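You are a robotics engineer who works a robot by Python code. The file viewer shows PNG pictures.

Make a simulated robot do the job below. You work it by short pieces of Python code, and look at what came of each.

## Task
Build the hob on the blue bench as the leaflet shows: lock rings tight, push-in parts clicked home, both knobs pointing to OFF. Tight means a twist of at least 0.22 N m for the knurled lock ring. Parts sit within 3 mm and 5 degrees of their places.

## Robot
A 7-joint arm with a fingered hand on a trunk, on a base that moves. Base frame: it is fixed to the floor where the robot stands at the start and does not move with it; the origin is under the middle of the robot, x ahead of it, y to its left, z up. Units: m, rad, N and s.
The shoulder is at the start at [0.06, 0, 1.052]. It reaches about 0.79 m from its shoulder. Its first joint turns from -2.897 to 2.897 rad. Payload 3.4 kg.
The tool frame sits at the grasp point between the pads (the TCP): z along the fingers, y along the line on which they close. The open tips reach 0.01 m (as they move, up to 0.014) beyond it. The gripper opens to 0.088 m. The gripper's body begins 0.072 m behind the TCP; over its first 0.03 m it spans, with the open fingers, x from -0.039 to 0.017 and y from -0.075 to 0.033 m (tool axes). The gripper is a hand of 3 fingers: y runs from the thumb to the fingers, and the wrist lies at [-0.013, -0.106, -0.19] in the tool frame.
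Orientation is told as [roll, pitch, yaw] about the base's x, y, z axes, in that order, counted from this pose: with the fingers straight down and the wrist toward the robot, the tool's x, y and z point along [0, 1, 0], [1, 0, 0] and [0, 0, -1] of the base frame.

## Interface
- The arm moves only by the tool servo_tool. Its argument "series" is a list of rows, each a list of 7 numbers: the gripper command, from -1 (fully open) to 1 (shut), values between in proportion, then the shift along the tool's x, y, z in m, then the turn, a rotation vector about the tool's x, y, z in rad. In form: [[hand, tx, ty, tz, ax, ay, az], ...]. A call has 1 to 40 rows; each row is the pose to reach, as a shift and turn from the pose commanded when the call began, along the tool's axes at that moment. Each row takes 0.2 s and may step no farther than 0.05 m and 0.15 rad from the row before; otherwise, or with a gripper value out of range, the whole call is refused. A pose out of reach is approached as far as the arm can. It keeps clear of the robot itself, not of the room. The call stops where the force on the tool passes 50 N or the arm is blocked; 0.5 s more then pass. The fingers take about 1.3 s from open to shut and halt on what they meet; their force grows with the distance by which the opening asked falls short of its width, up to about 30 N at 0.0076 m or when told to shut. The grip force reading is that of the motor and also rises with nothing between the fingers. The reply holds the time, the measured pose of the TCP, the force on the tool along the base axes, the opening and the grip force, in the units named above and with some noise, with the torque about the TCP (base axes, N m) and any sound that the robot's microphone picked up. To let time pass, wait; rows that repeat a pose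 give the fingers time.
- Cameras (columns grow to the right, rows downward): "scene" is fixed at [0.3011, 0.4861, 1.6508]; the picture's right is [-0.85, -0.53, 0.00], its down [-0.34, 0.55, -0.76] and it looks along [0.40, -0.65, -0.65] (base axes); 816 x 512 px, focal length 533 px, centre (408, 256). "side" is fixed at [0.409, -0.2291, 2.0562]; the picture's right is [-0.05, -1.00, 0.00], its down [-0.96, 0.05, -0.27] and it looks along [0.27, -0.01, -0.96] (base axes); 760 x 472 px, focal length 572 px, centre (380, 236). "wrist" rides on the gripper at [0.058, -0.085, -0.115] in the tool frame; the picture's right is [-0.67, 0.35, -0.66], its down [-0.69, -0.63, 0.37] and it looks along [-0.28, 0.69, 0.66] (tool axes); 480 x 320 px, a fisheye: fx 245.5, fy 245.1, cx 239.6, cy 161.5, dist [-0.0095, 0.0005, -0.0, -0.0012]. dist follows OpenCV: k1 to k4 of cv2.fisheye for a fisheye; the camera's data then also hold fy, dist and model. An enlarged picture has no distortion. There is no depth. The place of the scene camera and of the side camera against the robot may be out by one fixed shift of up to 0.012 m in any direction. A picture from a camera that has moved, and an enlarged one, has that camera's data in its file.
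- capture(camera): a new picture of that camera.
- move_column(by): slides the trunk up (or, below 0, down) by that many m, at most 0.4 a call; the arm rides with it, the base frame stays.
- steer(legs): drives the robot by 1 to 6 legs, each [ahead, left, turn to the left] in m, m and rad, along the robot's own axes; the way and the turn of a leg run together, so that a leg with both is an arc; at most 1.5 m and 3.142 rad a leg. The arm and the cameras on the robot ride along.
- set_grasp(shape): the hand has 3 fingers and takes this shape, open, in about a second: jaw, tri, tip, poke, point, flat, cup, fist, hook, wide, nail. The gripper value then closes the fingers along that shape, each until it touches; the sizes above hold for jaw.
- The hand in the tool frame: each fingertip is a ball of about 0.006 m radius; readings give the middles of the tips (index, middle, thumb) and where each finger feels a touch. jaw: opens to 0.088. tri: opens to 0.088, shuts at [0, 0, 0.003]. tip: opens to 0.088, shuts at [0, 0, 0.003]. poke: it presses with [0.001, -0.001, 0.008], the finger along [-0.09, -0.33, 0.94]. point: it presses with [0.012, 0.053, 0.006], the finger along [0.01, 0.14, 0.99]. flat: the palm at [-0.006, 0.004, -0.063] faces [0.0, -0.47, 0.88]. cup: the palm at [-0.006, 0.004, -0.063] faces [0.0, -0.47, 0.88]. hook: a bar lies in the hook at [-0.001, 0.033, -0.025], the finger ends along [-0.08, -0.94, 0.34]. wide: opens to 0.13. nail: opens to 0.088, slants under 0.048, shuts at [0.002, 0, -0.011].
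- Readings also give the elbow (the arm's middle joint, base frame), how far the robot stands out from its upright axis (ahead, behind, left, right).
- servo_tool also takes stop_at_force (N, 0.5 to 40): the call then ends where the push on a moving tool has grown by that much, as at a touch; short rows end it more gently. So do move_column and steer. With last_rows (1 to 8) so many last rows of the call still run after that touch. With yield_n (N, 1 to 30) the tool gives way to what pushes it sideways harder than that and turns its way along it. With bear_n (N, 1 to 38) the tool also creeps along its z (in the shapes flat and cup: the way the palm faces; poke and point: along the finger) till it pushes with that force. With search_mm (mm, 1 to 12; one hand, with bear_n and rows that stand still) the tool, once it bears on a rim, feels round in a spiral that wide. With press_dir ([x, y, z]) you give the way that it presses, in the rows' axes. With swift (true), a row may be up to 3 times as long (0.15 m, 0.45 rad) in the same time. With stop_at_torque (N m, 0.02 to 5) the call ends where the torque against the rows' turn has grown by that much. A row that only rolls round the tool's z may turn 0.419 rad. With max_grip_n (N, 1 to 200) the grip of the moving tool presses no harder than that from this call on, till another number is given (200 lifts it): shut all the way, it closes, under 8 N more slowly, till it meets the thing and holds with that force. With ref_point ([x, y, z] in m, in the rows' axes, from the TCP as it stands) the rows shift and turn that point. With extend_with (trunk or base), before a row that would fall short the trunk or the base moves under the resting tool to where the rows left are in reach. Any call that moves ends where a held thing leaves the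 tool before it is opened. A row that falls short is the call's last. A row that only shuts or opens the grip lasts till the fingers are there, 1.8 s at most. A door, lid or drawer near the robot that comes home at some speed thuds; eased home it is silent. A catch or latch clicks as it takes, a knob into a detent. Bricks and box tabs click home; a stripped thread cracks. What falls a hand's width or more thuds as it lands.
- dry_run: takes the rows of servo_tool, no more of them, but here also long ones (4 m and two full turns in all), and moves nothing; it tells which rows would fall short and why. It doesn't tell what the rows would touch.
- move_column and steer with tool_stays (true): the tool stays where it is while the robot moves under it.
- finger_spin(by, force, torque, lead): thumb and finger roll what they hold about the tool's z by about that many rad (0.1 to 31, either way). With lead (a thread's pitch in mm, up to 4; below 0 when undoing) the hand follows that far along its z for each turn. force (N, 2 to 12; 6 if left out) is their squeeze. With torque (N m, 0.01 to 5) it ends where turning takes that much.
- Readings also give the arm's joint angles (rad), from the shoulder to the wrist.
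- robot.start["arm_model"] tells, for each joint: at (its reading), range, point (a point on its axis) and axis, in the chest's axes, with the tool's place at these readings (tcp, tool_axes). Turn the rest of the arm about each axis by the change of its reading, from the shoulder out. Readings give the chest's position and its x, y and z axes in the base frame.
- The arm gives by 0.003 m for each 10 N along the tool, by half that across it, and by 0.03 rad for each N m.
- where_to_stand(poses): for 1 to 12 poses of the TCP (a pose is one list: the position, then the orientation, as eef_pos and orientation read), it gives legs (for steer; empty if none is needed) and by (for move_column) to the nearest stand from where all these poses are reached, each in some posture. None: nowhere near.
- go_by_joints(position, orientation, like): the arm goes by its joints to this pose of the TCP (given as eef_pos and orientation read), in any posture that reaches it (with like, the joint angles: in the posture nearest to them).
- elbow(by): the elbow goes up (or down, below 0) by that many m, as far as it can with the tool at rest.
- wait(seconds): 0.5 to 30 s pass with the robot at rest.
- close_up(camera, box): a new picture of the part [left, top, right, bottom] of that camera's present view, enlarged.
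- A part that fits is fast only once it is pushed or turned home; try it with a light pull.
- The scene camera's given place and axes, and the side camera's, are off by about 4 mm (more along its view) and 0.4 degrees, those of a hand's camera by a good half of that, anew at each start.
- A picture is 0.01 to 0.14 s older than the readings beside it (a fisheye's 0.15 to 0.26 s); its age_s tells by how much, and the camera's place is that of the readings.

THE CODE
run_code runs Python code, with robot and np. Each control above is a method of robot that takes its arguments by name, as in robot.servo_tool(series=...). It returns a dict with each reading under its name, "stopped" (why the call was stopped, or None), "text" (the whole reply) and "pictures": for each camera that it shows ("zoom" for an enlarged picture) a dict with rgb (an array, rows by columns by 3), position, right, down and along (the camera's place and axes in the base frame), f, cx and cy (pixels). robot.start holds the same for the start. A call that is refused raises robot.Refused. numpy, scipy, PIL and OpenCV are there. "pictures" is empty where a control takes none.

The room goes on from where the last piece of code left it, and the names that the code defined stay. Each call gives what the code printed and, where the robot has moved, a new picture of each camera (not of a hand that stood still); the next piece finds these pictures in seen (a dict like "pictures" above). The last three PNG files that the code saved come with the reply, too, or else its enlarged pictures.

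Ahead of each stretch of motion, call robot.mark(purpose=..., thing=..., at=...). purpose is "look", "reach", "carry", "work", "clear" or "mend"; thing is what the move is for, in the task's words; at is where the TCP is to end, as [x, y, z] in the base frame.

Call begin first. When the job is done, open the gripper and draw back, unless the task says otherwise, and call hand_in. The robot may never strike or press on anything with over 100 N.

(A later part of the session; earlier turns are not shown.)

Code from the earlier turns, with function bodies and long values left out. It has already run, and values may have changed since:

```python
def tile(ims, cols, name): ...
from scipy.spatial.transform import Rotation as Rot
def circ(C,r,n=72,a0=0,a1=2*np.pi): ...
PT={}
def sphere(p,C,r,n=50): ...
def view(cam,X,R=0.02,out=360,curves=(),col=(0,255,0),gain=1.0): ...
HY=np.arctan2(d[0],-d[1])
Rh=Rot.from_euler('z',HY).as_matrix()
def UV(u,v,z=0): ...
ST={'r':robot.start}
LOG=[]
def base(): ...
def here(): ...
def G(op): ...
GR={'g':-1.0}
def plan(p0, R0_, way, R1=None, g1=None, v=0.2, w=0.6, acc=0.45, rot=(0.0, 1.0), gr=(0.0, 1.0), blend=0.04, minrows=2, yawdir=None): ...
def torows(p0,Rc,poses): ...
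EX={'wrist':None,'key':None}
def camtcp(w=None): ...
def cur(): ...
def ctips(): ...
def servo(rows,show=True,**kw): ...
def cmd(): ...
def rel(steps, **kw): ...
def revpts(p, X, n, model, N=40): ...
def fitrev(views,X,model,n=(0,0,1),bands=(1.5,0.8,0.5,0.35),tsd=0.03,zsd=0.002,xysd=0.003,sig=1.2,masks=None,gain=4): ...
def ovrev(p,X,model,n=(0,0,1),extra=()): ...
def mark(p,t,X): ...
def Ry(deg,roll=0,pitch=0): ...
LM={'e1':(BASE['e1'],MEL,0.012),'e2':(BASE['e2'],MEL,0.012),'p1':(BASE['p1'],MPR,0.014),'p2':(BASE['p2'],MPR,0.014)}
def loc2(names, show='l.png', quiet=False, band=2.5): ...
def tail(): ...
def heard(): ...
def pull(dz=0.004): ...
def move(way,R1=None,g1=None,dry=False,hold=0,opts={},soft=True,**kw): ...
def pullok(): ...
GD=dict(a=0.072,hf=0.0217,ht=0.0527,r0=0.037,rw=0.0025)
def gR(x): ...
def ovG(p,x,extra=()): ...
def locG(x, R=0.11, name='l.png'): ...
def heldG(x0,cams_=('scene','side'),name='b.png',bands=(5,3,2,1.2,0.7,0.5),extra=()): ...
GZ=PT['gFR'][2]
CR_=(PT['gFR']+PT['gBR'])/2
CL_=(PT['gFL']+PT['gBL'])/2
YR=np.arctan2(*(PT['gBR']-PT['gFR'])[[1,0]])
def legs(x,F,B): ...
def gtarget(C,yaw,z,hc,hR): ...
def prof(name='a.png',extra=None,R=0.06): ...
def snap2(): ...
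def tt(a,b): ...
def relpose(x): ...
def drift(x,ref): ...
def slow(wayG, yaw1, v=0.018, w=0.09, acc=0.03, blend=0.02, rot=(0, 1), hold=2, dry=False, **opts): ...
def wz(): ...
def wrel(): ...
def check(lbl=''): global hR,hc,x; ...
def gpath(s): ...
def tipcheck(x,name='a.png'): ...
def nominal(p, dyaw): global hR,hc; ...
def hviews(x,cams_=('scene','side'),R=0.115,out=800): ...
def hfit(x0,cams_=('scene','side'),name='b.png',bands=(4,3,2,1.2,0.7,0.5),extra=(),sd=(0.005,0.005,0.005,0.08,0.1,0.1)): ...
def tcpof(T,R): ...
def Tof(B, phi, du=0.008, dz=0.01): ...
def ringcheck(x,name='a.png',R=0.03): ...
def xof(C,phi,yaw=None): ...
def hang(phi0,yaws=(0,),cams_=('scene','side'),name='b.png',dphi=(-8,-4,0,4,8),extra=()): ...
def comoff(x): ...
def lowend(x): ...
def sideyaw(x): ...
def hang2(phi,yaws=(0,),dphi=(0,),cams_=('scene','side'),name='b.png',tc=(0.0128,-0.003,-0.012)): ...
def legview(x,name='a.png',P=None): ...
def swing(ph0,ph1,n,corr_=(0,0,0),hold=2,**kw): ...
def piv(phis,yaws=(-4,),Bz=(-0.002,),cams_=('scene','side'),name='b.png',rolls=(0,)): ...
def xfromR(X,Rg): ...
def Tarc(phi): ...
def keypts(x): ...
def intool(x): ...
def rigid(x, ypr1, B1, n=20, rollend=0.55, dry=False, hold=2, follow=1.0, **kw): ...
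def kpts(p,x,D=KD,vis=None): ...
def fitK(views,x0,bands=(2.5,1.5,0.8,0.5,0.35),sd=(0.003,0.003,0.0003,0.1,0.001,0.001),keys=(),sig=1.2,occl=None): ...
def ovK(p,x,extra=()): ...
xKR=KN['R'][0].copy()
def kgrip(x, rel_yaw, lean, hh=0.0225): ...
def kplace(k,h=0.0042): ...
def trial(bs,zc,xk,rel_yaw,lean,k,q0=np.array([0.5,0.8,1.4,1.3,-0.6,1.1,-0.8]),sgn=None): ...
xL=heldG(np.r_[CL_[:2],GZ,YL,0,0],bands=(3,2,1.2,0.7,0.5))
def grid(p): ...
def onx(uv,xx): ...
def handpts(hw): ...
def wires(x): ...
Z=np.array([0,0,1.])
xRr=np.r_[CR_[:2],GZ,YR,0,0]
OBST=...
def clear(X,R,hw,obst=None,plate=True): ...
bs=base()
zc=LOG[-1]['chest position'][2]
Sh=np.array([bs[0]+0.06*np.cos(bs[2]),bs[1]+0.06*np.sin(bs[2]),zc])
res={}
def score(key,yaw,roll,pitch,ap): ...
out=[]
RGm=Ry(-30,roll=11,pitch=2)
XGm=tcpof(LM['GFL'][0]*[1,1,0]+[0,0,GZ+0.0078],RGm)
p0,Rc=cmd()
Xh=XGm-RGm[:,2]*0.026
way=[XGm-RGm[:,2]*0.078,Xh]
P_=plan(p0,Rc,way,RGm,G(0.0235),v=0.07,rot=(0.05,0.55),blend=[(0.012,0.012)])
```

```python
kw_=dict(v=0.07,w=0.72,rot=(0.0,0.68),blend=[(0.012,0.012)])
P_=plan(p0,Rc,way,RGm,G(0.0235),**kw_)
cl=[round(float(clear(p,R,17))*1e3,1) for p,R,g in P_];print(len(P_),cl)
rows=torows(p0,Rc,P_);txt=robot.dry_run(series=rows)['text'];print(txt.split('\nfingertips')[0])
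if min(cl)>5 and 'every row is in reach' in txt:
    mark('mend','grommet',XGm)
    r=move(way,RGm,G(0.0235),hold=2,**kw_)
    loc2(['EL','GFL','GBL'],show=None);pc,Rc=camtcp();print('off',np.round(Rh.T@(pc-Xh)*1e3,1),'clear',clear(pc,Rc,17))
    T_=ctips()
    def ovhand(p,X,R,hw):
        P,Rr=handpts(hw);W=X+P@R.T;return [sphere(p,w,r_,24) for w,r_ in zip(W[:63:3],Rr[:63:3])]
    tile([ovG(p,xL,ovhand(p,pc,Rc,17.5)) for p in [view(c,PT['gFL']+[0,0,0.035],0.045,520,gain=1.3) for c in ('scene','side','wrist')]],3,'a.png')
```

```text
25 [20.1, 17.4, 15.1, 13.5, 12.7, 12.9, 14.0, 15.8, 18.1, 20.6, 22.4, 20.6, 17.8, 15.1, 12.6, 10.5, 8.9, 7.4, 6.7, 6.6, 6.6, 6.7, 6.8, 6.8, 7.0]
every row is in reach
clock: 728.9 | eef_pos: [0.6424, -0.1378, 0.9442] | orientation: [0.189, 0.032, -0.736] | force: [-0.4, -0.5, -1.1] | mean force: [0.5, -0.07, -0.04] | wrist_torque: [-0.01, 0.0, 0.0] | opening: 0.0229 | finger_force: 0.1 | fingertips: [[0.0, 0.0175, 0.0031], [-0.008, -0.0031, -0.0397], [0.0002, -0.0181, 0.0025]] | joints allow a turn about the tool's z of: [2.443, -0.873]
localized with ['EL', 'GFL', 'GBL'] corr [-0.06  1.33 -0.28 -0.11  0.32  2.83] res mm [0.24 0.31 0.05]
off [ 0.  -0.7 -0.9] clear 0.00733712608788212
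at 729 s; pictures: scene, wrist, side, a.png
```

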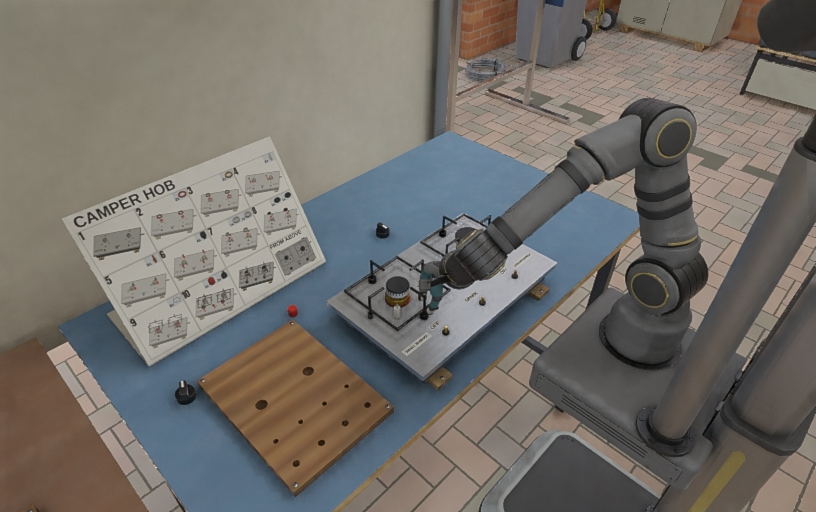

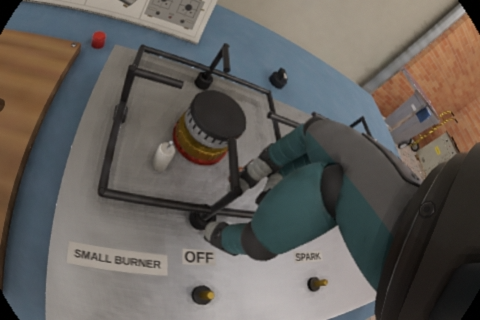

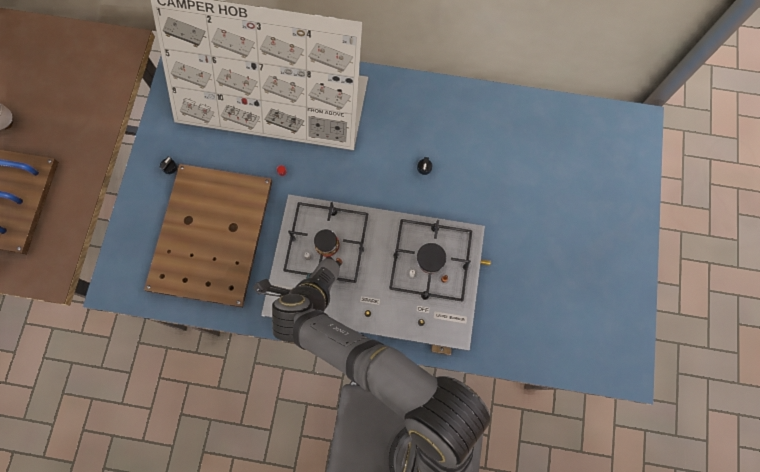

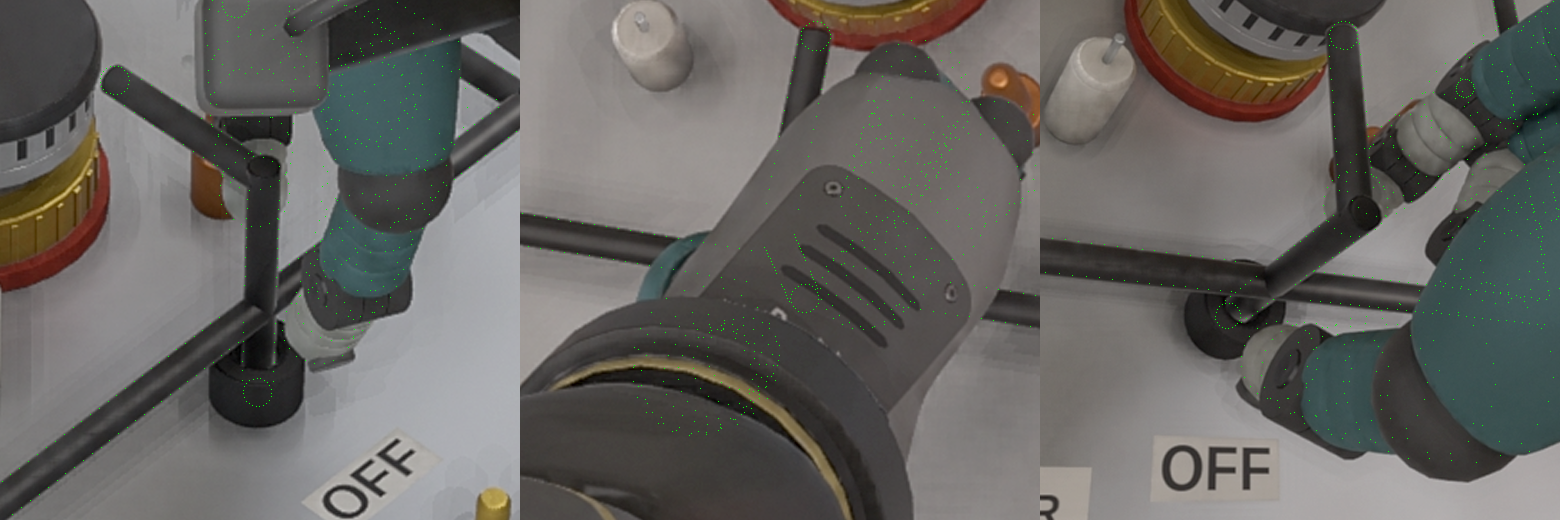

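```python
pc,Rc=cur();d=XGm-pc
lat=d-RGm[:,2]*(d@RGm[:,2]);ax=d-lat
r=rel([(lat*min(1,k*3)+ax*k,None) for k in (0.15,0.33,0.52,0.7,0.85,0.95,1.0,1.0)],stop_at_force=4)
if not r['stopped']:
    r=rel([((0,0,0),G(0.018)),((0,0,0),G(0.011)),((0,0,0),G(0.011)),((0,0,0),G(0.011))],max_grip_n=12);print(LOG[-1].get('touch'));tail()
    loc2(['EL','GBL'],show=None,quiet=True);print('off',np.round(Rh.T@(camtcp()[0]-XGm)*1e3,1))
    v0=[view(c,PT['gFL']+[0,0,0.01],0.022,500,gain=1.6) for c in ('scene','wrist')]
    r=pull(0.0026)
    loc2(['EL','GBL'],show=None,quiet=True)
    v1=[view(c,PT['gFL']+[0,0,0.01],0.022,500,gain=1.6) for c in ('scene','wrist')]
    tile([ovrev(p,LM['GFL'][0],LM['GFL'][1]) for p in v0+v1],2,'a.png')
```

```text
clock: 730.9 | eef_pos: [0.6456, -0.1315, 0.9221] | orientation: [0.189, 0.032, -0.736] | force: [-0.2, -0.1, 0.5] | wrist_torque: [0.0, -0.01, 0.0] | opening: 0.0229 | finger_force: 0.0 | fingertips: [[0.0, 0.0175, 0.0031], [-0.008, -0.0031, -0.0397], [0.0002, -0.0181, 0.0025]] | joints allow a turn about the tool's z of: [2.443, -0.873]
clock: 732.3 | eef_pos: [0.6458, -0.1316, 0.922] | orientation: [0.189, 0.032, -0.736] | force: [-1.0, -0.3, -0.3] | mean force: [-0.11, -0.15, 0.02] | wrist_torque: [-0.06, -0.05, -0.02] | opening: 0.0148 | finger_force: 12.4 | fingertips: [[0.0017, 0.0117, 0.0019], [-0.0073, -0.0029, -0.0444], [0.0005, -0.0126, 0.0015]] | touch: [[0.001, 0.0087, 0.0029], -, [-0.0005, -0.0073, 0.0027]] | joints allow a turn about the tool's z of: [2.443, -0.873]
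[[0.001, 0.0087, 0.0029], None, [-0.0005, -0.0073, 0.0027]]

localized with ['EL', 'GBL'] corr [-0.14  0.37 -0.24  0.19 -0.23 -0.28] res mm [0.02 0.02]
off [-0.6  0.3  0.6]
clock: 733.2 | eef_pos: [0.6452, -0.1313, 0.9244] | orientation: [0.189, 0.032, -0.736] | force: [0.5, -0.5, -0.3] | mean force: [0.2, -0.21, -0.94] | wrist_torque: [0.0, 0.02, -0.01] | opening: 0.0148 | finger_force: 12.0 | fingertips: [[0.0011, 0.011, 0.0031], [-0.0065, -0.0022, -0.0501], [0.0005, -0.0126, 0.0015]] | touch: [[0.0003, 0.0083, 0.0033], -, [0.0002, -0.0072, 0.0021]] | joints allow a turn about the tool's z of: [2.443, -0.873]

rose 2.4 mm
localized with ['EL', 'GBL'] corr [ 0.45  0.91 -0.1  -0.07  0.16 -0.33] res mm [0.03 0.02]
at 733 s; pictures: scene, wrist, side, a.png
```

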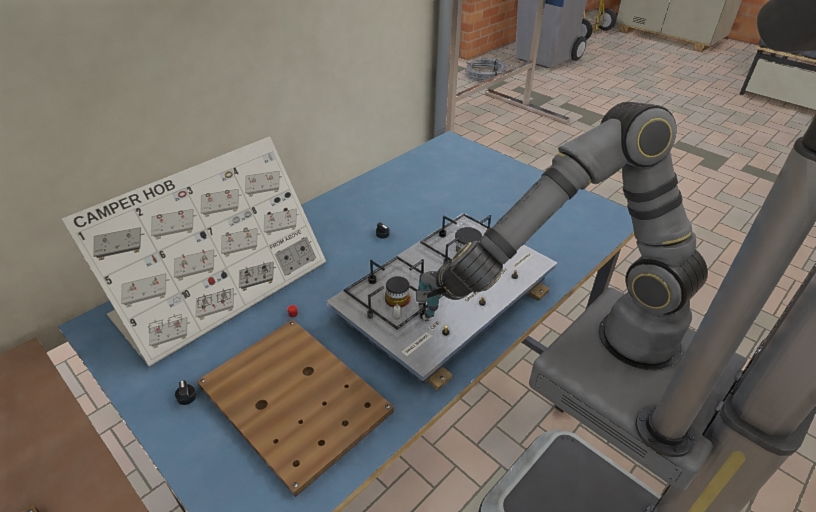

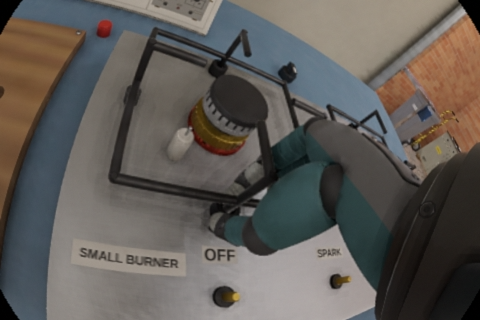

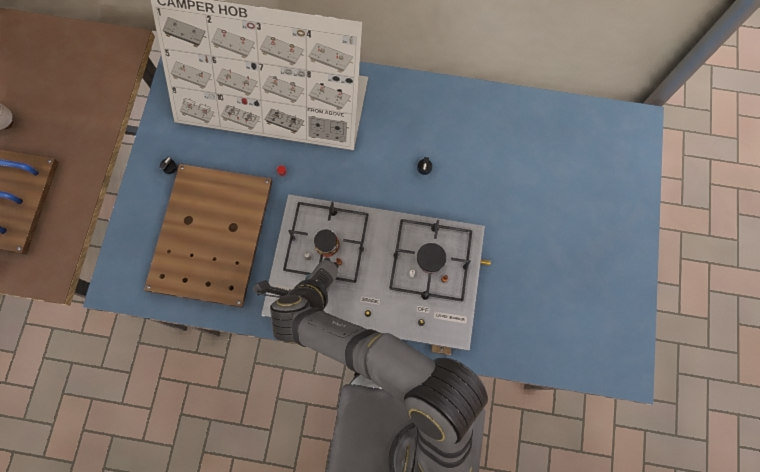

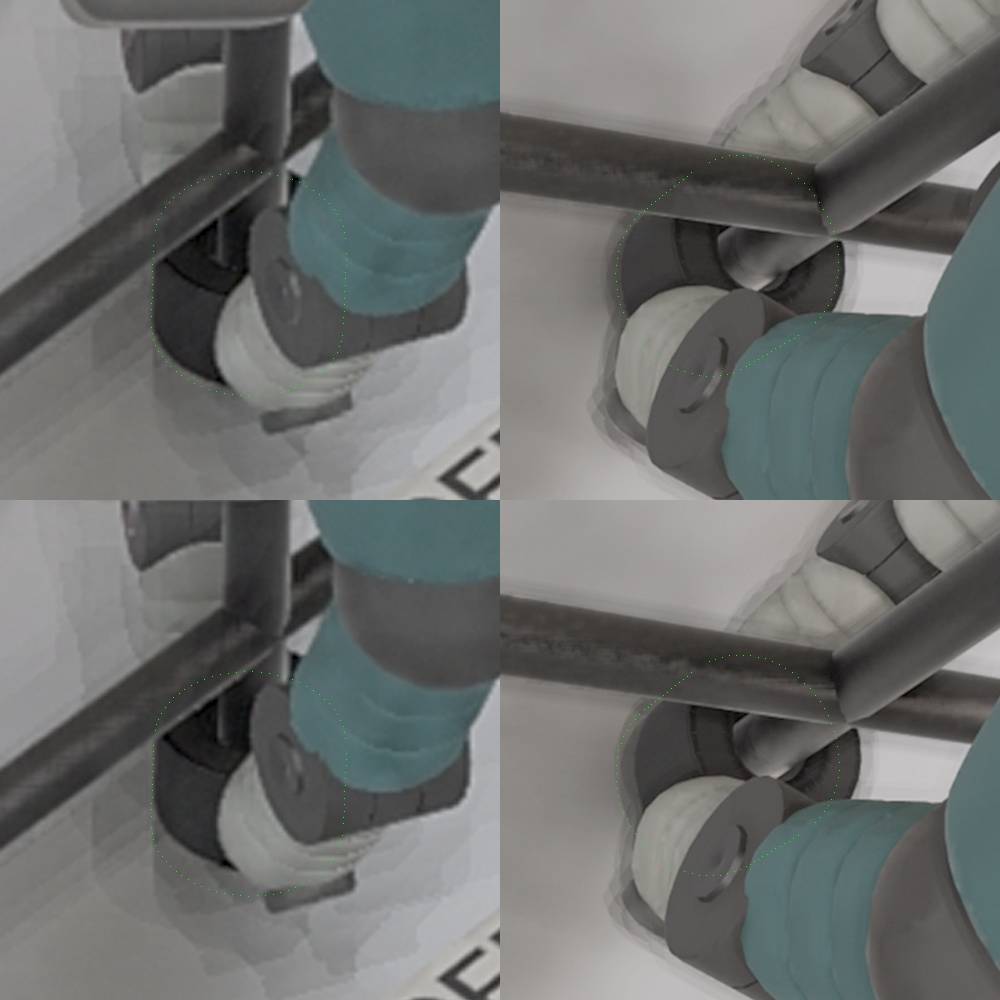

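```python
r=rel([((0,0,z),None) for z in (0.001,0.0028,0.0046,0.0054,0.0054)]);tail()
z_up=r['eef_pos'][2]
r=rel([((0,0,-z),None) for z in np.r_[np.arange(1,6)*0.0015,0.0075+np.arange(1,6)*0.0009]],stop_at_force=10);tail()
print('down',round((z_up-r['eef_pos'][2])*1e3,1),heard())
```

```text
clock: 734.6 | eef_pos: [0.6459, -0.1318, 0.9291] | orientation: [0.189, 0.032, -0.736] | force: [0.7, 0.0, -1.4] | wrist_torque: [0.0, 0.0, -0.01] | opening: 0.0148 | finger_force: 12.0 | fingertips: [[0.0011, 0.011, 0.0031], [-0.0065, -0.0022, -0.0501], [0.0005, -0.0126, 0.0015]] | touch: [[0.0009, 0.0077, 0.0032], -, [0.0, -0.0083, 0.0017]] | joints allow a turn about the tool's z of: [2.443, -0.873]

clock: 737.0 | eef_pos: [0.6458, -0.1326, 0.9202] | orientation: [0.189, 0.028, -0.736] | force: [1.3, 0.5, 4.9] | wrist_torque: [-0.07, -0.04, 0.0] | opening: 0.0157 | finger_force: 12.1 | fingertips: [[0.0011, 0.011, 0.0031], [-0.0065, -0.0022, -0.0501], [0.0005, -0.0126, 0.0015]] | touch: [[0.0001, 0.0089, 0.0035], -, [0.0003, -0.008, 0.0014]] | joints allow a turn about the tool's z of: [2.443, -0.873] | heard: snap
heard: snap
down 8.9 True
at 737 s; pictures: scene, wrist, side
```

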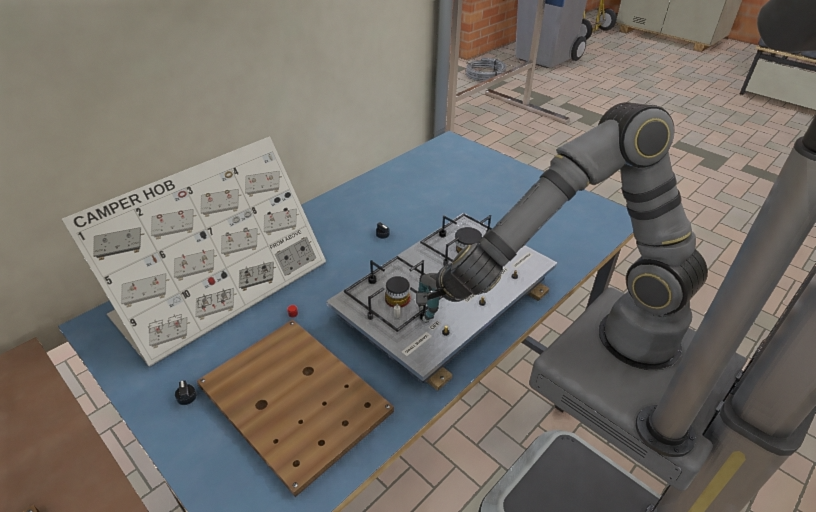

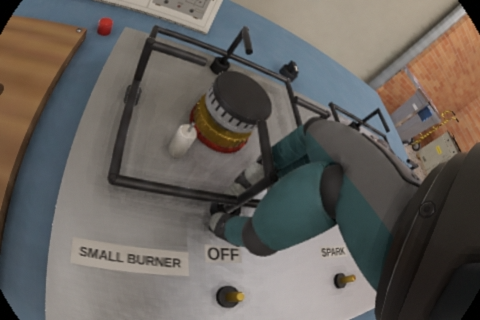

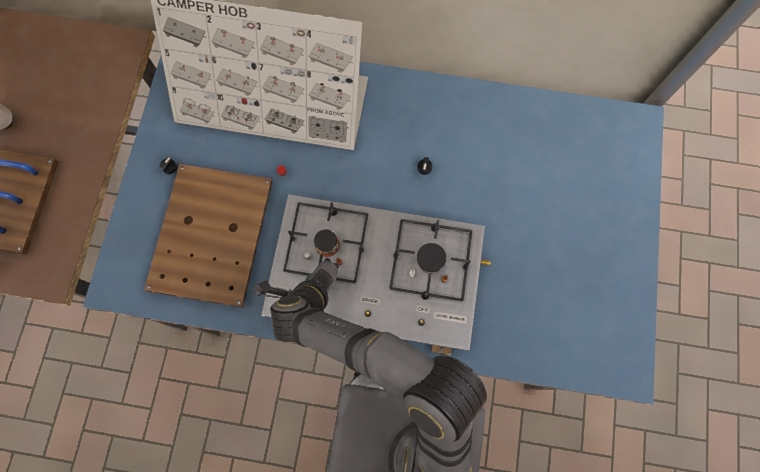

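```python
ok=pullok()
loc2(['EL','GBL'],show=None,quiet=True)
v1=[view(c,PT['gFL']+[0,0,0.01],0.022,500,gain=1.6) for c in ('scene','wrist')]
tile([ovrev(p,LM['GFL'][0],LM['GFL'][1]) for p in v1],2,'a.png')
out=[]
for yaw in range(14,42,4):
    for roll in range(8,28,3):
        for pitch in (-3,0,3,6):
            s=score('gBL',yaw,roll,pitch,1);out.append((min(s[:3]),*s,yaw,roll,pitch))
out.sort(reverse=True)
for o in out[:6]: print(np.round(np.array(o[:5])*1e3,1),o[5:])
```

```text
clock: 738.0 | eef_pos: [0.6442, -0.1329, 0.9209] | orientation: [0.188, 0.032, -0.736] | force: [1.2, 0.4, -3.8] | mean force: [1.53, 0.91, -3.42] | wrist_torque: [-0.01, -0.03, -0.03] | opening: 0.0155 | finger_force: 11.8 | fingertips: [[0.0011, 0.011, 0.0031], [-0.0065, -0.0022, -0.0501], [0.0005, -0.0126, 0.0015]] | touch: [[0.0021, 0.0078, 0.003], -, [-0.0007, -0.0082, 0.0012]] | joints allow a turn about the tool's z of: [2.443, -0.873]

rose 0.7 mm
pull -3.42
localized with ['EL', 'GBL'] corr [-0.19  0.72 -0.58 -0.12  0.4   0.49] res mm [0.04 0.03]
[4.3 4.8 4.4 4.3 3.2] (30, 14, 0)
[4.2 4.8 4.6 4.2 3.9] (26, 14, 3)
[4.2 4.8 5.2 4.2 3.6] (26, 14, 0)
[4.2 4.8 4.7 4.2 3.6] (26, 17, 0)
[4.2 4.8 4.3 4.2 3.6] (26, 20, 0)
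[4.2 4.6 5.7 4.2 3.3] (26, 14, -3)
at 738 s; pictures: scene, wrist, side, a.png
```

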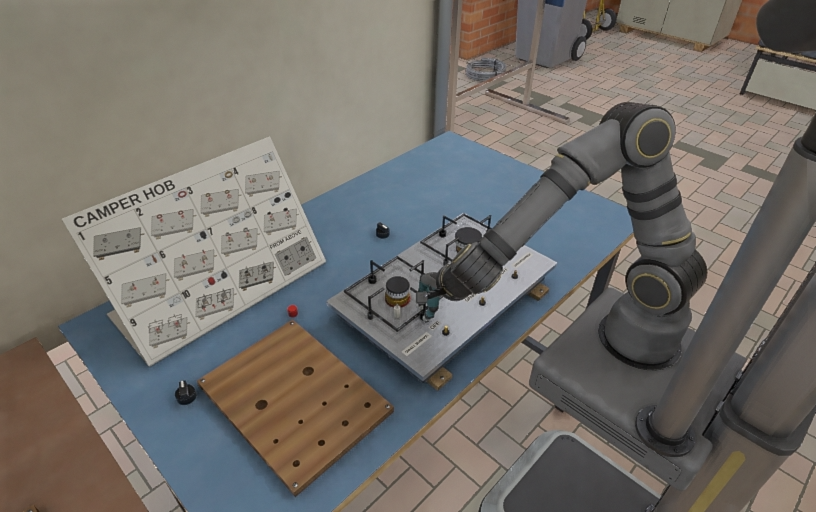

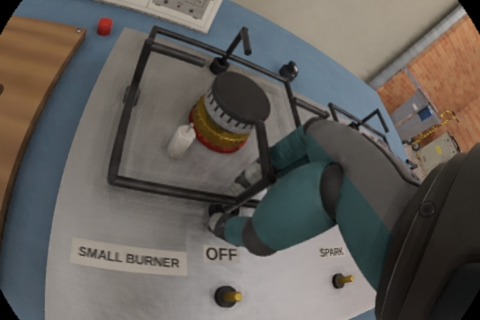

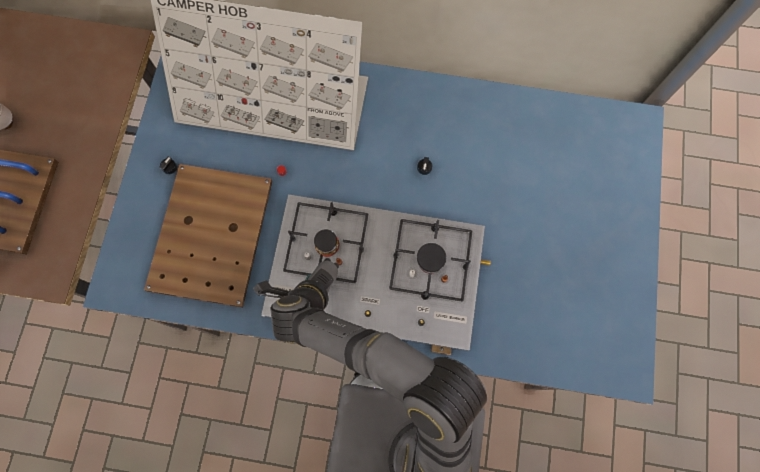

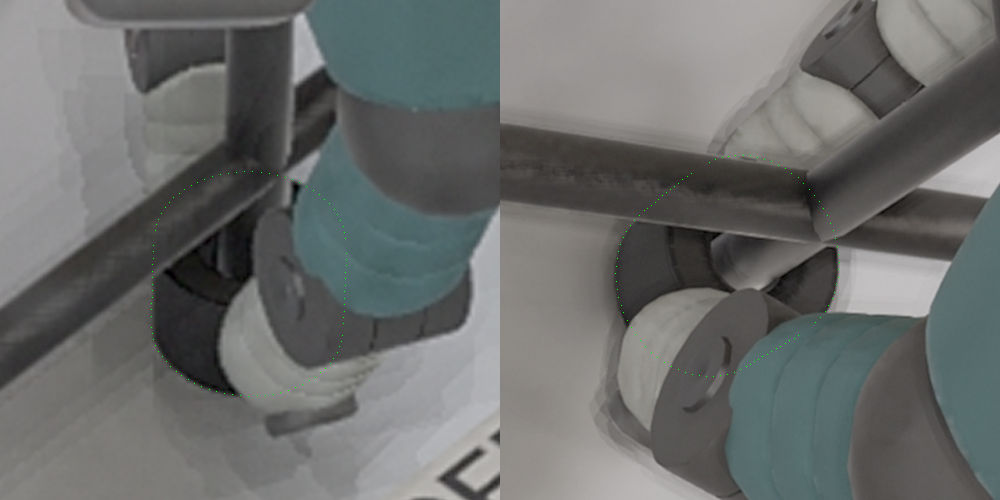

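```python
p0,Rc=cmd();RGb=Ry(26,roll=15,pitch=1);XGb=tcpof(LM['GBL'][0]*[1,1,0]+[0,0,GZ+0.0075],RGb);Xh=XGb-RGb[:,2]*0.026
mark('mend','grommet',XGb)
pa=p0-[0,0,0.001]
poses=[(pa,Rc,G(0.0235)),(pa,Rc,G(0.0235))];GR['g']=G(0.0235)
P_=plan(pa,Rc,[pa-Rc[:,2]*0.075,XGb-RGb[:,2]*0.078,Xh],RGb,None,v=0.08,acc=0.15,w=0.7,rot=(0.22,0.72),blend=[(0.015,0.03),(0.03,0.015)])
P_+=[P_[-1]]*2
off=camtcp()[0]-here()[0]
cl=[round(float(clear(p,R,17))*1e3,1) for p,R,g in P_];print(len(P_),cl,np.round((pa-XGm)*1e3,1))
rows=torows(p0,Rc,poses+P_);txt=robot.dry_run(series=rows)['text'];print(txt.split('\nfingertips')[0])
if min(cl)>2.5 and 'every row is in reach' in txt:
    r=servo(rows);tail()
    loc2(['EL','GFL','GBL'],show=None);pc,Rc=camtcp();print('off',np.round(Rh.T@(pc-Xh)*1e3,1),'clear',clear(pc,Rc,17))
    tile([ovG(p,xL,[revpts(p,LM['GBL'][0],(0,0,1),LM['GBL'][1])[0]]) for p in [view(c,PT['gBL']+[0,0,0.025],0.04,520,gain=1.3) for c in ('scene','side','wrist')]],3,'a.png')
```

```text
22 [4.9, 5.5, 7.0, 6.7, 12.3, 20.6, 21.5, 22.6, 23.7, 24.6, 26.1, 22.6, 22.5, 22.5, 22.9, 21.5, 10.8, 8.4, 9.2, 8.2, 8.2, 8.2] [ 0.1 -0.5  1.2]
every row is in reach
clock: 742.9 | eef_pos: [0.7886, -0.1688, 0.9448] | orientation: [0.266, 0.018, 0.239] | force: [1.0, 0.1, -0.7] | mean force: [0.08, 0.09, -0.17] | wrist_torque: [0.01, 0.02, -0.01] | opening: 0.0251 | finger_force: 0.2 | fingertips: [[0.0002, 0.0177, 0.0035], [-0.0066, -0.0031, -0.0402], [-0.0001, -0.0183, 0.0024]] | joints allow a turn about the tool's z of: [1.92, -1.571]

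localized with ['EL', 'GBL'] corr [-0.82  0.29  1.16  2.75 -1.52 -4.56] res mm [0.15 0.15]
off [ 0.1  1.8 -0.6] clear 0.007679166730029582
at 743 s; pictures: scene, wrist, side, a.png
```

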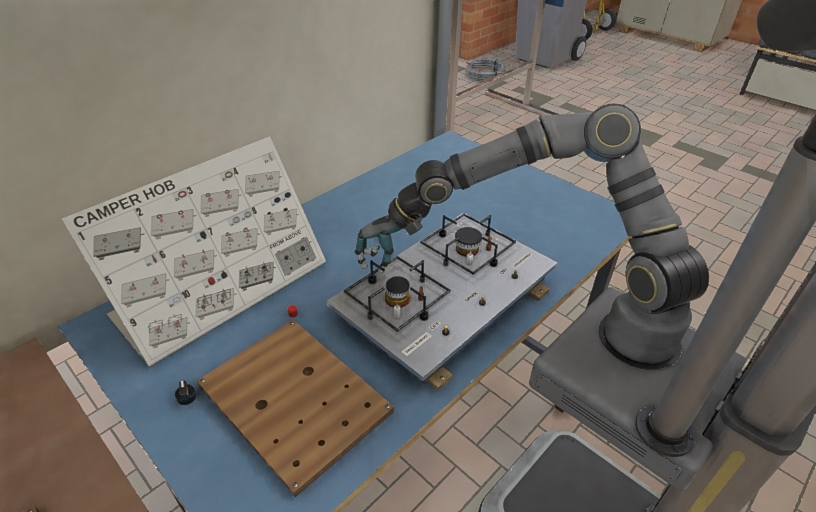

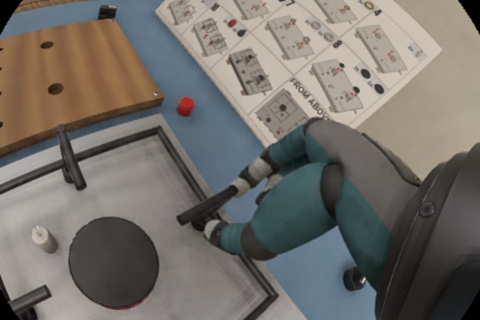

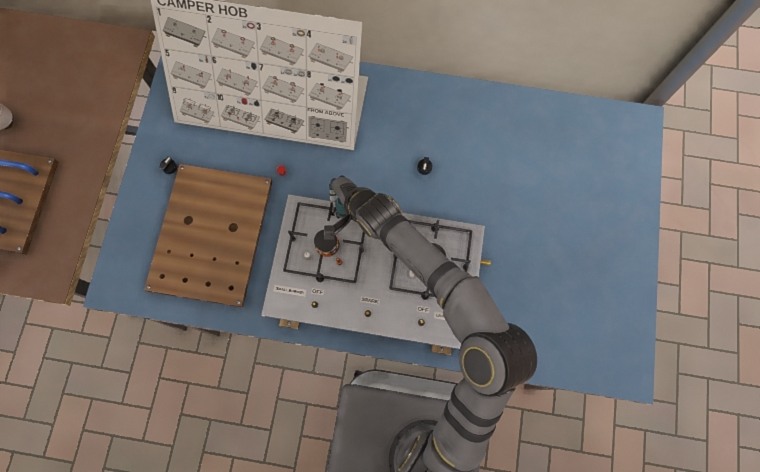

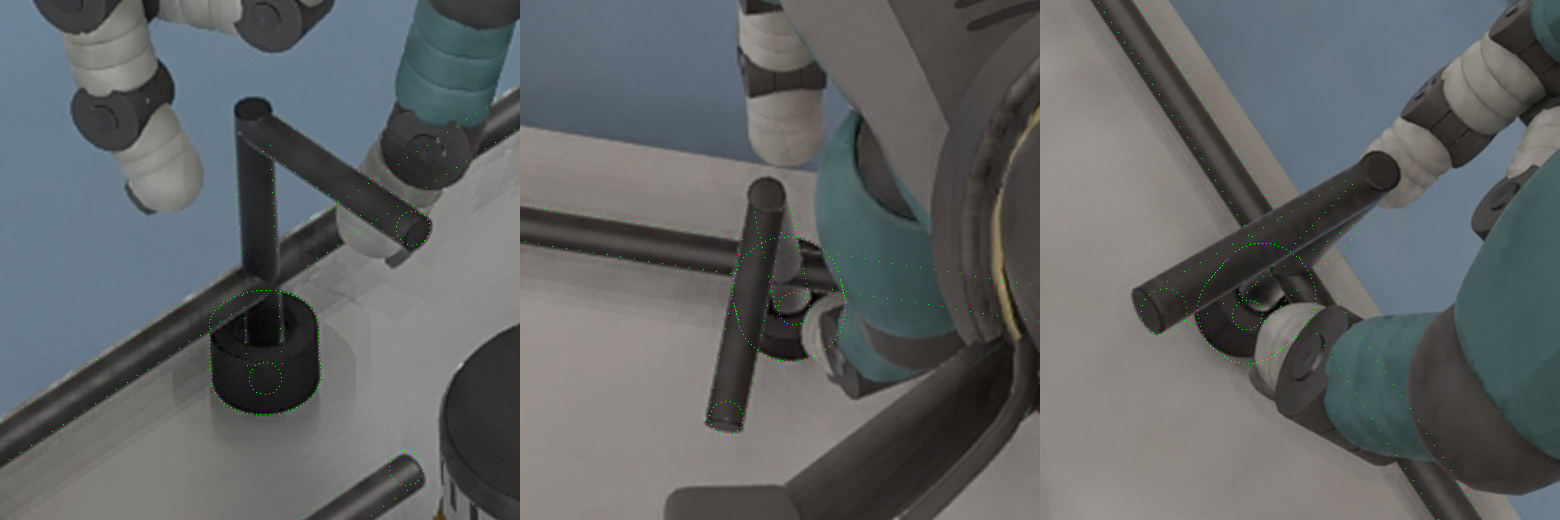

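```python
EX['key']=None
xL=heldG(xL,name=None,bands=(2,1.2,0.7,0.5));legs(xL,'gFL','gBL');locG(xL,name=None)
pc,Rc=cur();pm,_=here();print('off cam',np.round(Rh.T@(pc-Xh)*1e3,1),'meas',np.round(Rh.T@(pm-Xh)*1e3,1))
d=XGb-(0.65*pc+0.35*pm)
lat=d-RGb[:,2]*(d@RGb[:,2]);ax=d-lat
r=rel([(lat*min(1,k*3)+ax*k,None) for k in (0.15,0.33,0.52,0.7,0.85,0.95,1.0,1.0)],stop_at_force=4)
if not r['stopped']:
    r=rel([((0,0,0),G(0.018)),((0,0,0),G(0.011)),((0,0,0),G(0.011))],max_grip_n=12);print(LOG[-1].get('touch'));tail()
    v0=[view(c,PT['gBL']+[0,0,0.01],0.022,500,gain=1.6) for c in ('scene','side')]
    r=pull(0.0022)
    v1=[view(c,PT['gBL']+[0,0,0.01],0.022,500,gain=1.6) for c in ('scene','side')]
    tile([ovrev(p,LM['GBL'][0],LM['GBL'][1]) for p in v0+v1],2,'a.png')
```

```text
support [ 0.7154 -0.147   0.9094] yaw -12.28 tilt rotvec deg [ 0.04 -0.02] q 0.9
front leg [ 0.06 -0.7  -0.29] back leg [ 0.2  -0.29 -0.25] feet [-0.22 -0.33]
support fit q 0.87 corr [ 0.06  0.49  0.36 -0.34  0.01  0.01]
off cam [-0.   0.5  0.2] meas [ 0.2  0.4 -0.3]
clock: 745.2 | eef_pos: [0.7871, -0.1634, 0.9209] | orientation: [0.267, 0.017, 0.238] | force: [1.2, -0.8, 3.2] | wrist_torque: [0.0, -0.06, -0.01] | opening: 0.0233 | finger_force: 0.1 | fingertips: [[0.0004, 0.0183, 0.0042], [-0.0066, -0.0031, -0.0402], [-0.0001, -0.0183, 0.0024]] | touch: [[-0.004, 0.0186, 0.0091], -, -] | joints allow a turn about the tool's z of: [1.92, -1.745]
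clock: 746.3 | eef_pos: [0.7863, -0.164, 0.9195] | orientation: [0.267, 0.017, 0.238] | force: [1.4, 0.2, 0.9] | mean force: [1.27, 0.14, 1.29] | wrist_torque: [0.03, -0.04, 0.0] | opening: 0.0143 | finger_force: 12.3 | fingertips: [[-0.0005, 0.0112, 0.0028], [-0.0072, -0.0031, -0.0464], [-0.0004, -0.0117, 0.0027]] | touch: [[-0.0003, 0.0082, 0.0031], -, [-0.0002, -0.0084, 0.0023]] | joints allow a turn about the tool's z of: [1.92, -1.745]
[[-0.0003, 0.0082, 0.0031], None, [-0.0002, -0.0084, 0.0023]]

clock: 747.2 | eef_pos: [0.7864, -0.1636, 0.92] | orientation: [0.267, 0.019, 0.237] | force: [-0.4, -0.8, -3.1] | mean force: [-0.29, -0.84, -2.25] | wrist_torque: [0.05, -0.03, -0.03] | opening: 0.0146 | finger_force: 11.7 | fingertips: [[-0.0005, 0.0112, 0.0028], [-0.007, -0.0028, -0.0487], [-0.0004, -0.0117, 0.0027]] | touch: [[0.0, 0.008, 0.0029], -, [0.0003, -0.0074, 0.0028]] | joints allow a turn about the tool's z of: [1.92, -1.745]

rose 0.5 mm
at 747 s; pictures: scene, wrist, side, a.png
```

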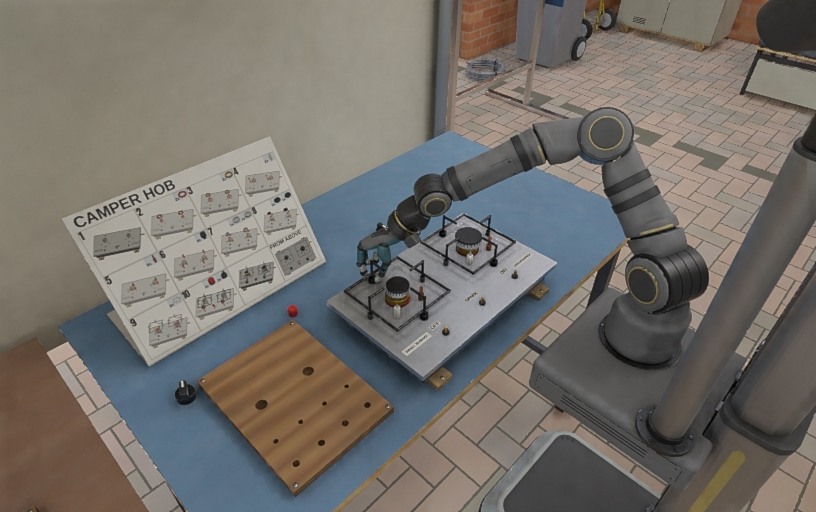

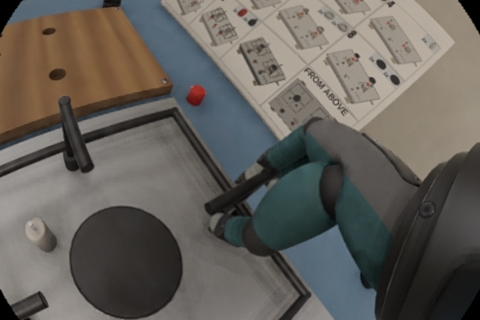

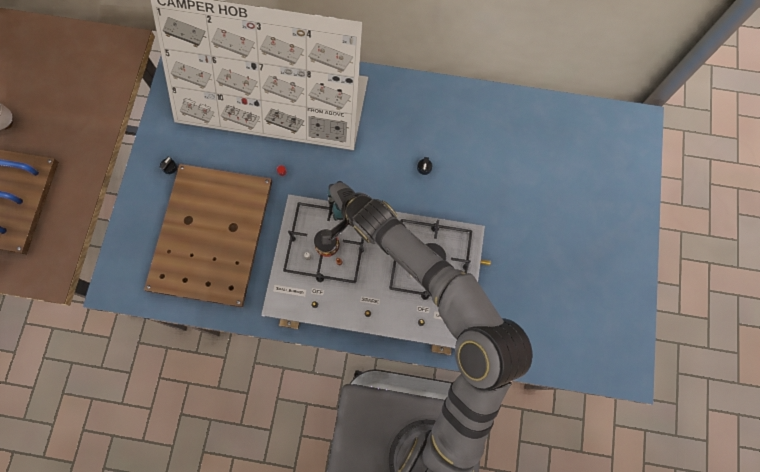

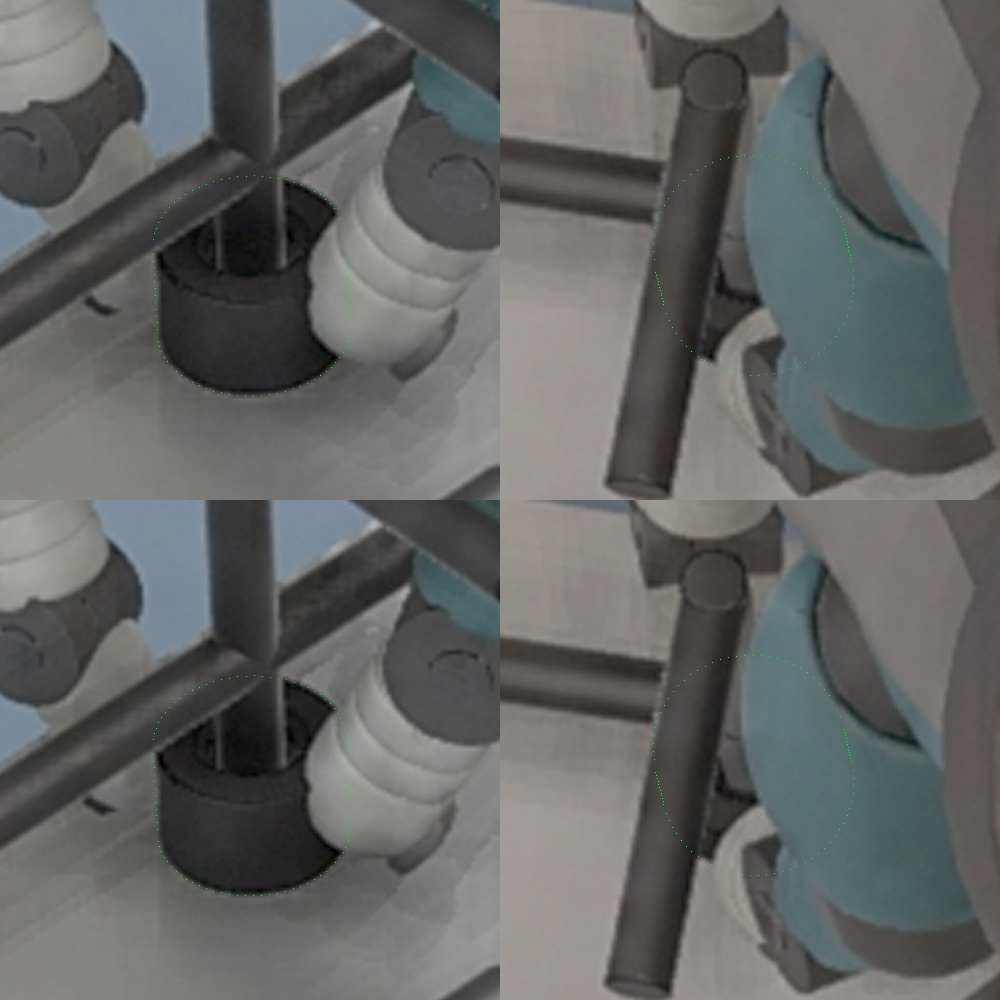

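```python
LK=-23
XK,RK=kgrip(xKR,-90,LK,hh=0.0238);Xh=XK+[0,0,0.02]
p0,Rc=cmd();pa=p0-[0,0,0.0005]
poses=[(pa,Rc,G(0.0235)),(pa,Rc,G(0.0235))];g_old=GR['g'];GR['g']=G(0.0235)
P_=plan(pa,Rc,[pa-Rc[:,2]*0.075,np.r_[UV(0.90,-0.135)[:2],0.985],XK+Rh@[-0.008,0,0.055],Xh],RK,None,v=0.12,acc=0.2,w=0.7,rot=(0.17,0.8),blend=[(0.015,0.03),0.04,0.02])
P_+=[P_[-1]]*2
cl=[round(float(clear(p,R,17,plate=False))*1e3,1) for p,R,g in P_];print(len(P_),cl)
rows=torows(p0,Rc,poses+P_);txt=robot.dry_run(series=rows)['text'];print(txt.split('\nfingertips')[0])
Xb,Rb=kgrip(kplace('sR'),-90,LK,hh=0.0238);dy=(HY-xKR[3]+np.pi)%(2*np.pi)-np.pi;print(np.degrees(dy))
seq=[poses[0]]+P_[::3]+[(XK,RK,0)]+plan(XK,RK,[XK+Rh@[-0.02,0,0.07],np.r_[UV(0.86,-0.175)[:2],1.012],np.r_[Xb[:2],1.012],Xb],Rb,None,v=0.12,w=0.7,rot=(0.22,0.85),yawdir=-1)[::2]+[(Xb,Rb,0)]
print(len(seq));print(robot.dry_run(series=torows(p0,Rc,seq[:40]))['text'].split('\nfingertips')[0])
print(round(clear(Xb,Rb,17,obst=[o for o in OBST if not(abs(o[2]-0.0035)<1e-6)])*1e3,1));GR['g']=g_old
```

```text
22 [7.5, 5.0, 9.5, 10.3, 24.5, 40.9, 50.6, 54.5, 64.1, 75.0, 79.7, 88.5, 76.7, 64.6, 56.1, 52.0, 48.0, 43.6, 41.8, 41.5, 41.5, 41.5]
every row is in reach
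-177.24364004564393
33
every row is in reach
29.7
at 747 s; pictures: scene, wrist, side
```

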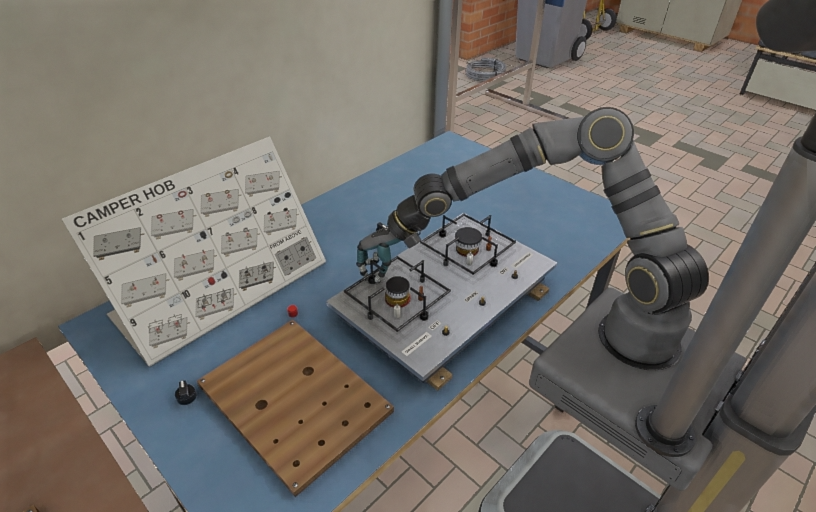

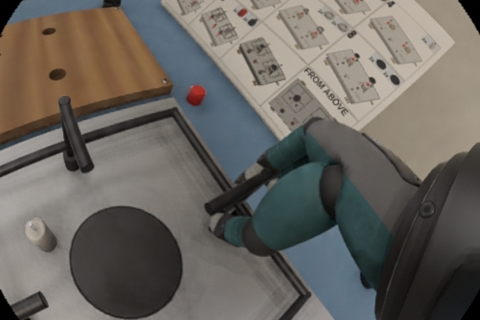

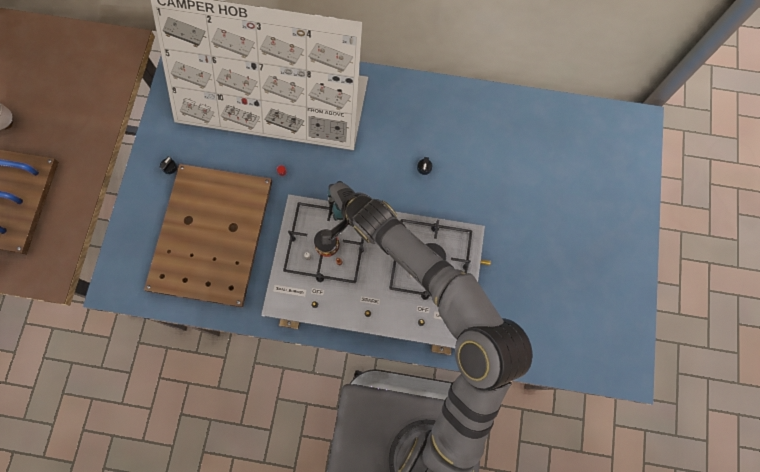

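```python
EX['key']=None
MSP=[('side',0.003,0.0075,0.0150),('side',0.0072,0.0005,0.0036),('front',0.0072,0.0001),('back',0.0071,0.0041)]
SPN={};ims=[]
for k in ('sL','sM','sR'):
    X0=np.r_[PT[k][:2],GZ];vs=[view(c,X0+[0,0,0.007],0.015,400,gain=1.3) for c in ('scene','side')]
    Xf,nn,q_=fitrev(vs,X0,MSP,tsd=1e-4,zsd=0.0005,bands=(2.5,1.5,0.8,0.5,0.35));SPN[k]=Xf;print(k,np.round(Rh.T@Xf,4),np.round(Rh.T@(Xf-X0)*1e3,2),round(q_,2))
    ims+=[ovrev(p,Xf,MSP,extra=[circ(Xf+[0,0,0.017],0.002)]) for p in vs]
tile(ims[::2]+ims[1::2],3,'b.png')
mark('clear','grommet',pa-Rc[:,2]*0.06)
GR['g']=G(0.0235)
mark('reach','knob',XK)
r=servo(rows);tail()
def kfit(x0,cams_=('scene','side','wrist'),name='a.png',sd=(0.003,0.003,0.0003,0.1,0.001,0.001),show=('scene','side','wrist'),R=0.03,extra=(),**kw):
    vs={c:view(c,x0[:3]+[0,0,0.014],R,520,gain=1.5) for c in set(cams_)|set(show)}
    def occl(p,P):
        # drop points that the fingers hide
        pc,Rc=camtcp();ft=np.array(ST['r']['fingertips']);Q,Rr=handpts((ft[0,1]-ft[2,1])/2*1e3);W=pc+Q@Rc.T
        D=P-p['position'];L=np.linalg.norm(D,axis=1);D=D/L[:,None];E=W-p['position'];t=D@E.T;dd=np.sqrt(np.maximum((E*E).sum(1)-t*t,0))
        return 1.0*~((dd<Rr+0.002)&(t>0.03)).any(1)
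    y,q_,n_,_=fitK([vs[c] for c in cams_],x0,sd=sd,occl=occl,**kw)
    if name: tile([ovK(vs[c],y,[e(vs[c]) if callable(e) else e for e in extra]) for c in show],len(show),name)
    print('knob uv',np.round(Rh.T@y[:3],4),'pointer vs OFF',round(np.degrees((y[3]-HY+np.pi)%(2*np.pi)-np.pi),1),'tilt (uv)',np.degrees(Rh.T@gR(y)[:,2])[:2].round(1),'q',round(q_,2),n_);return y
T_=ctips()
yw=kfit(xKR,cams_=('wrist',),extra=[lambda p,t=t:sphere(p,t,0.006,50) for t in T_[[0,2]]])
print('wrist-map',np.round(Rh.T@(yw[:3]-xKR[:3])*1e3,1),'cam-meas',np.round(Rh.T@(camtcp()[0]-here()[0])*1e3,1),'meas-want',np.round(Rh.T@(here()[0]-Xh)*1e3,1),LOG[-1]['elbow'])
```

```text
sL [0.6028 0.0095 0.9104] [ 1.27 -0.19  0.71] 0.38
sM [ 0.6027 -0.0987  0.9101] [ 0.92 -0.37  0.48] 0.39
sR [ 0.6021 -0.2066  0.9102] [ 0.31 -0.56  0.58] 0.59
clock: 753.8 | eef_pos: [0.9001, -0.365, 0.8945] | orientation: [-0.404, 0.001, 1.31] | force: [-0.6, 0.3, -0.1] | mean force: [0.09, -0.1, 0.0] | wrist_torque: [0.02, 0.01, 0.03] | opening: 0.0236 | finger_force: 0.0 | fingertips: [[0.0002, 0.0174, 0.0026], [-0.0076, -0.0031, -0.0404], [0.0, -0.0191, 0.0037]] | joints allow a turn about the tool's z of: [0.698, -0.175]

knob uv [ 0.9583 -0.1665  0.8506] pointer vs OFF 175.4 tilt (uv) [0.  0.1] q 0.61 151
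wrist-map [0.2 1.1 1.3] cam-meas [-0.1  0.2  0.8] meas-want [ 0.1  1.7 -1.1] [0.5004, -0.4707, 1.0773]
at 754 s; pictures: scene, wrist, side, b.png, a.png
```

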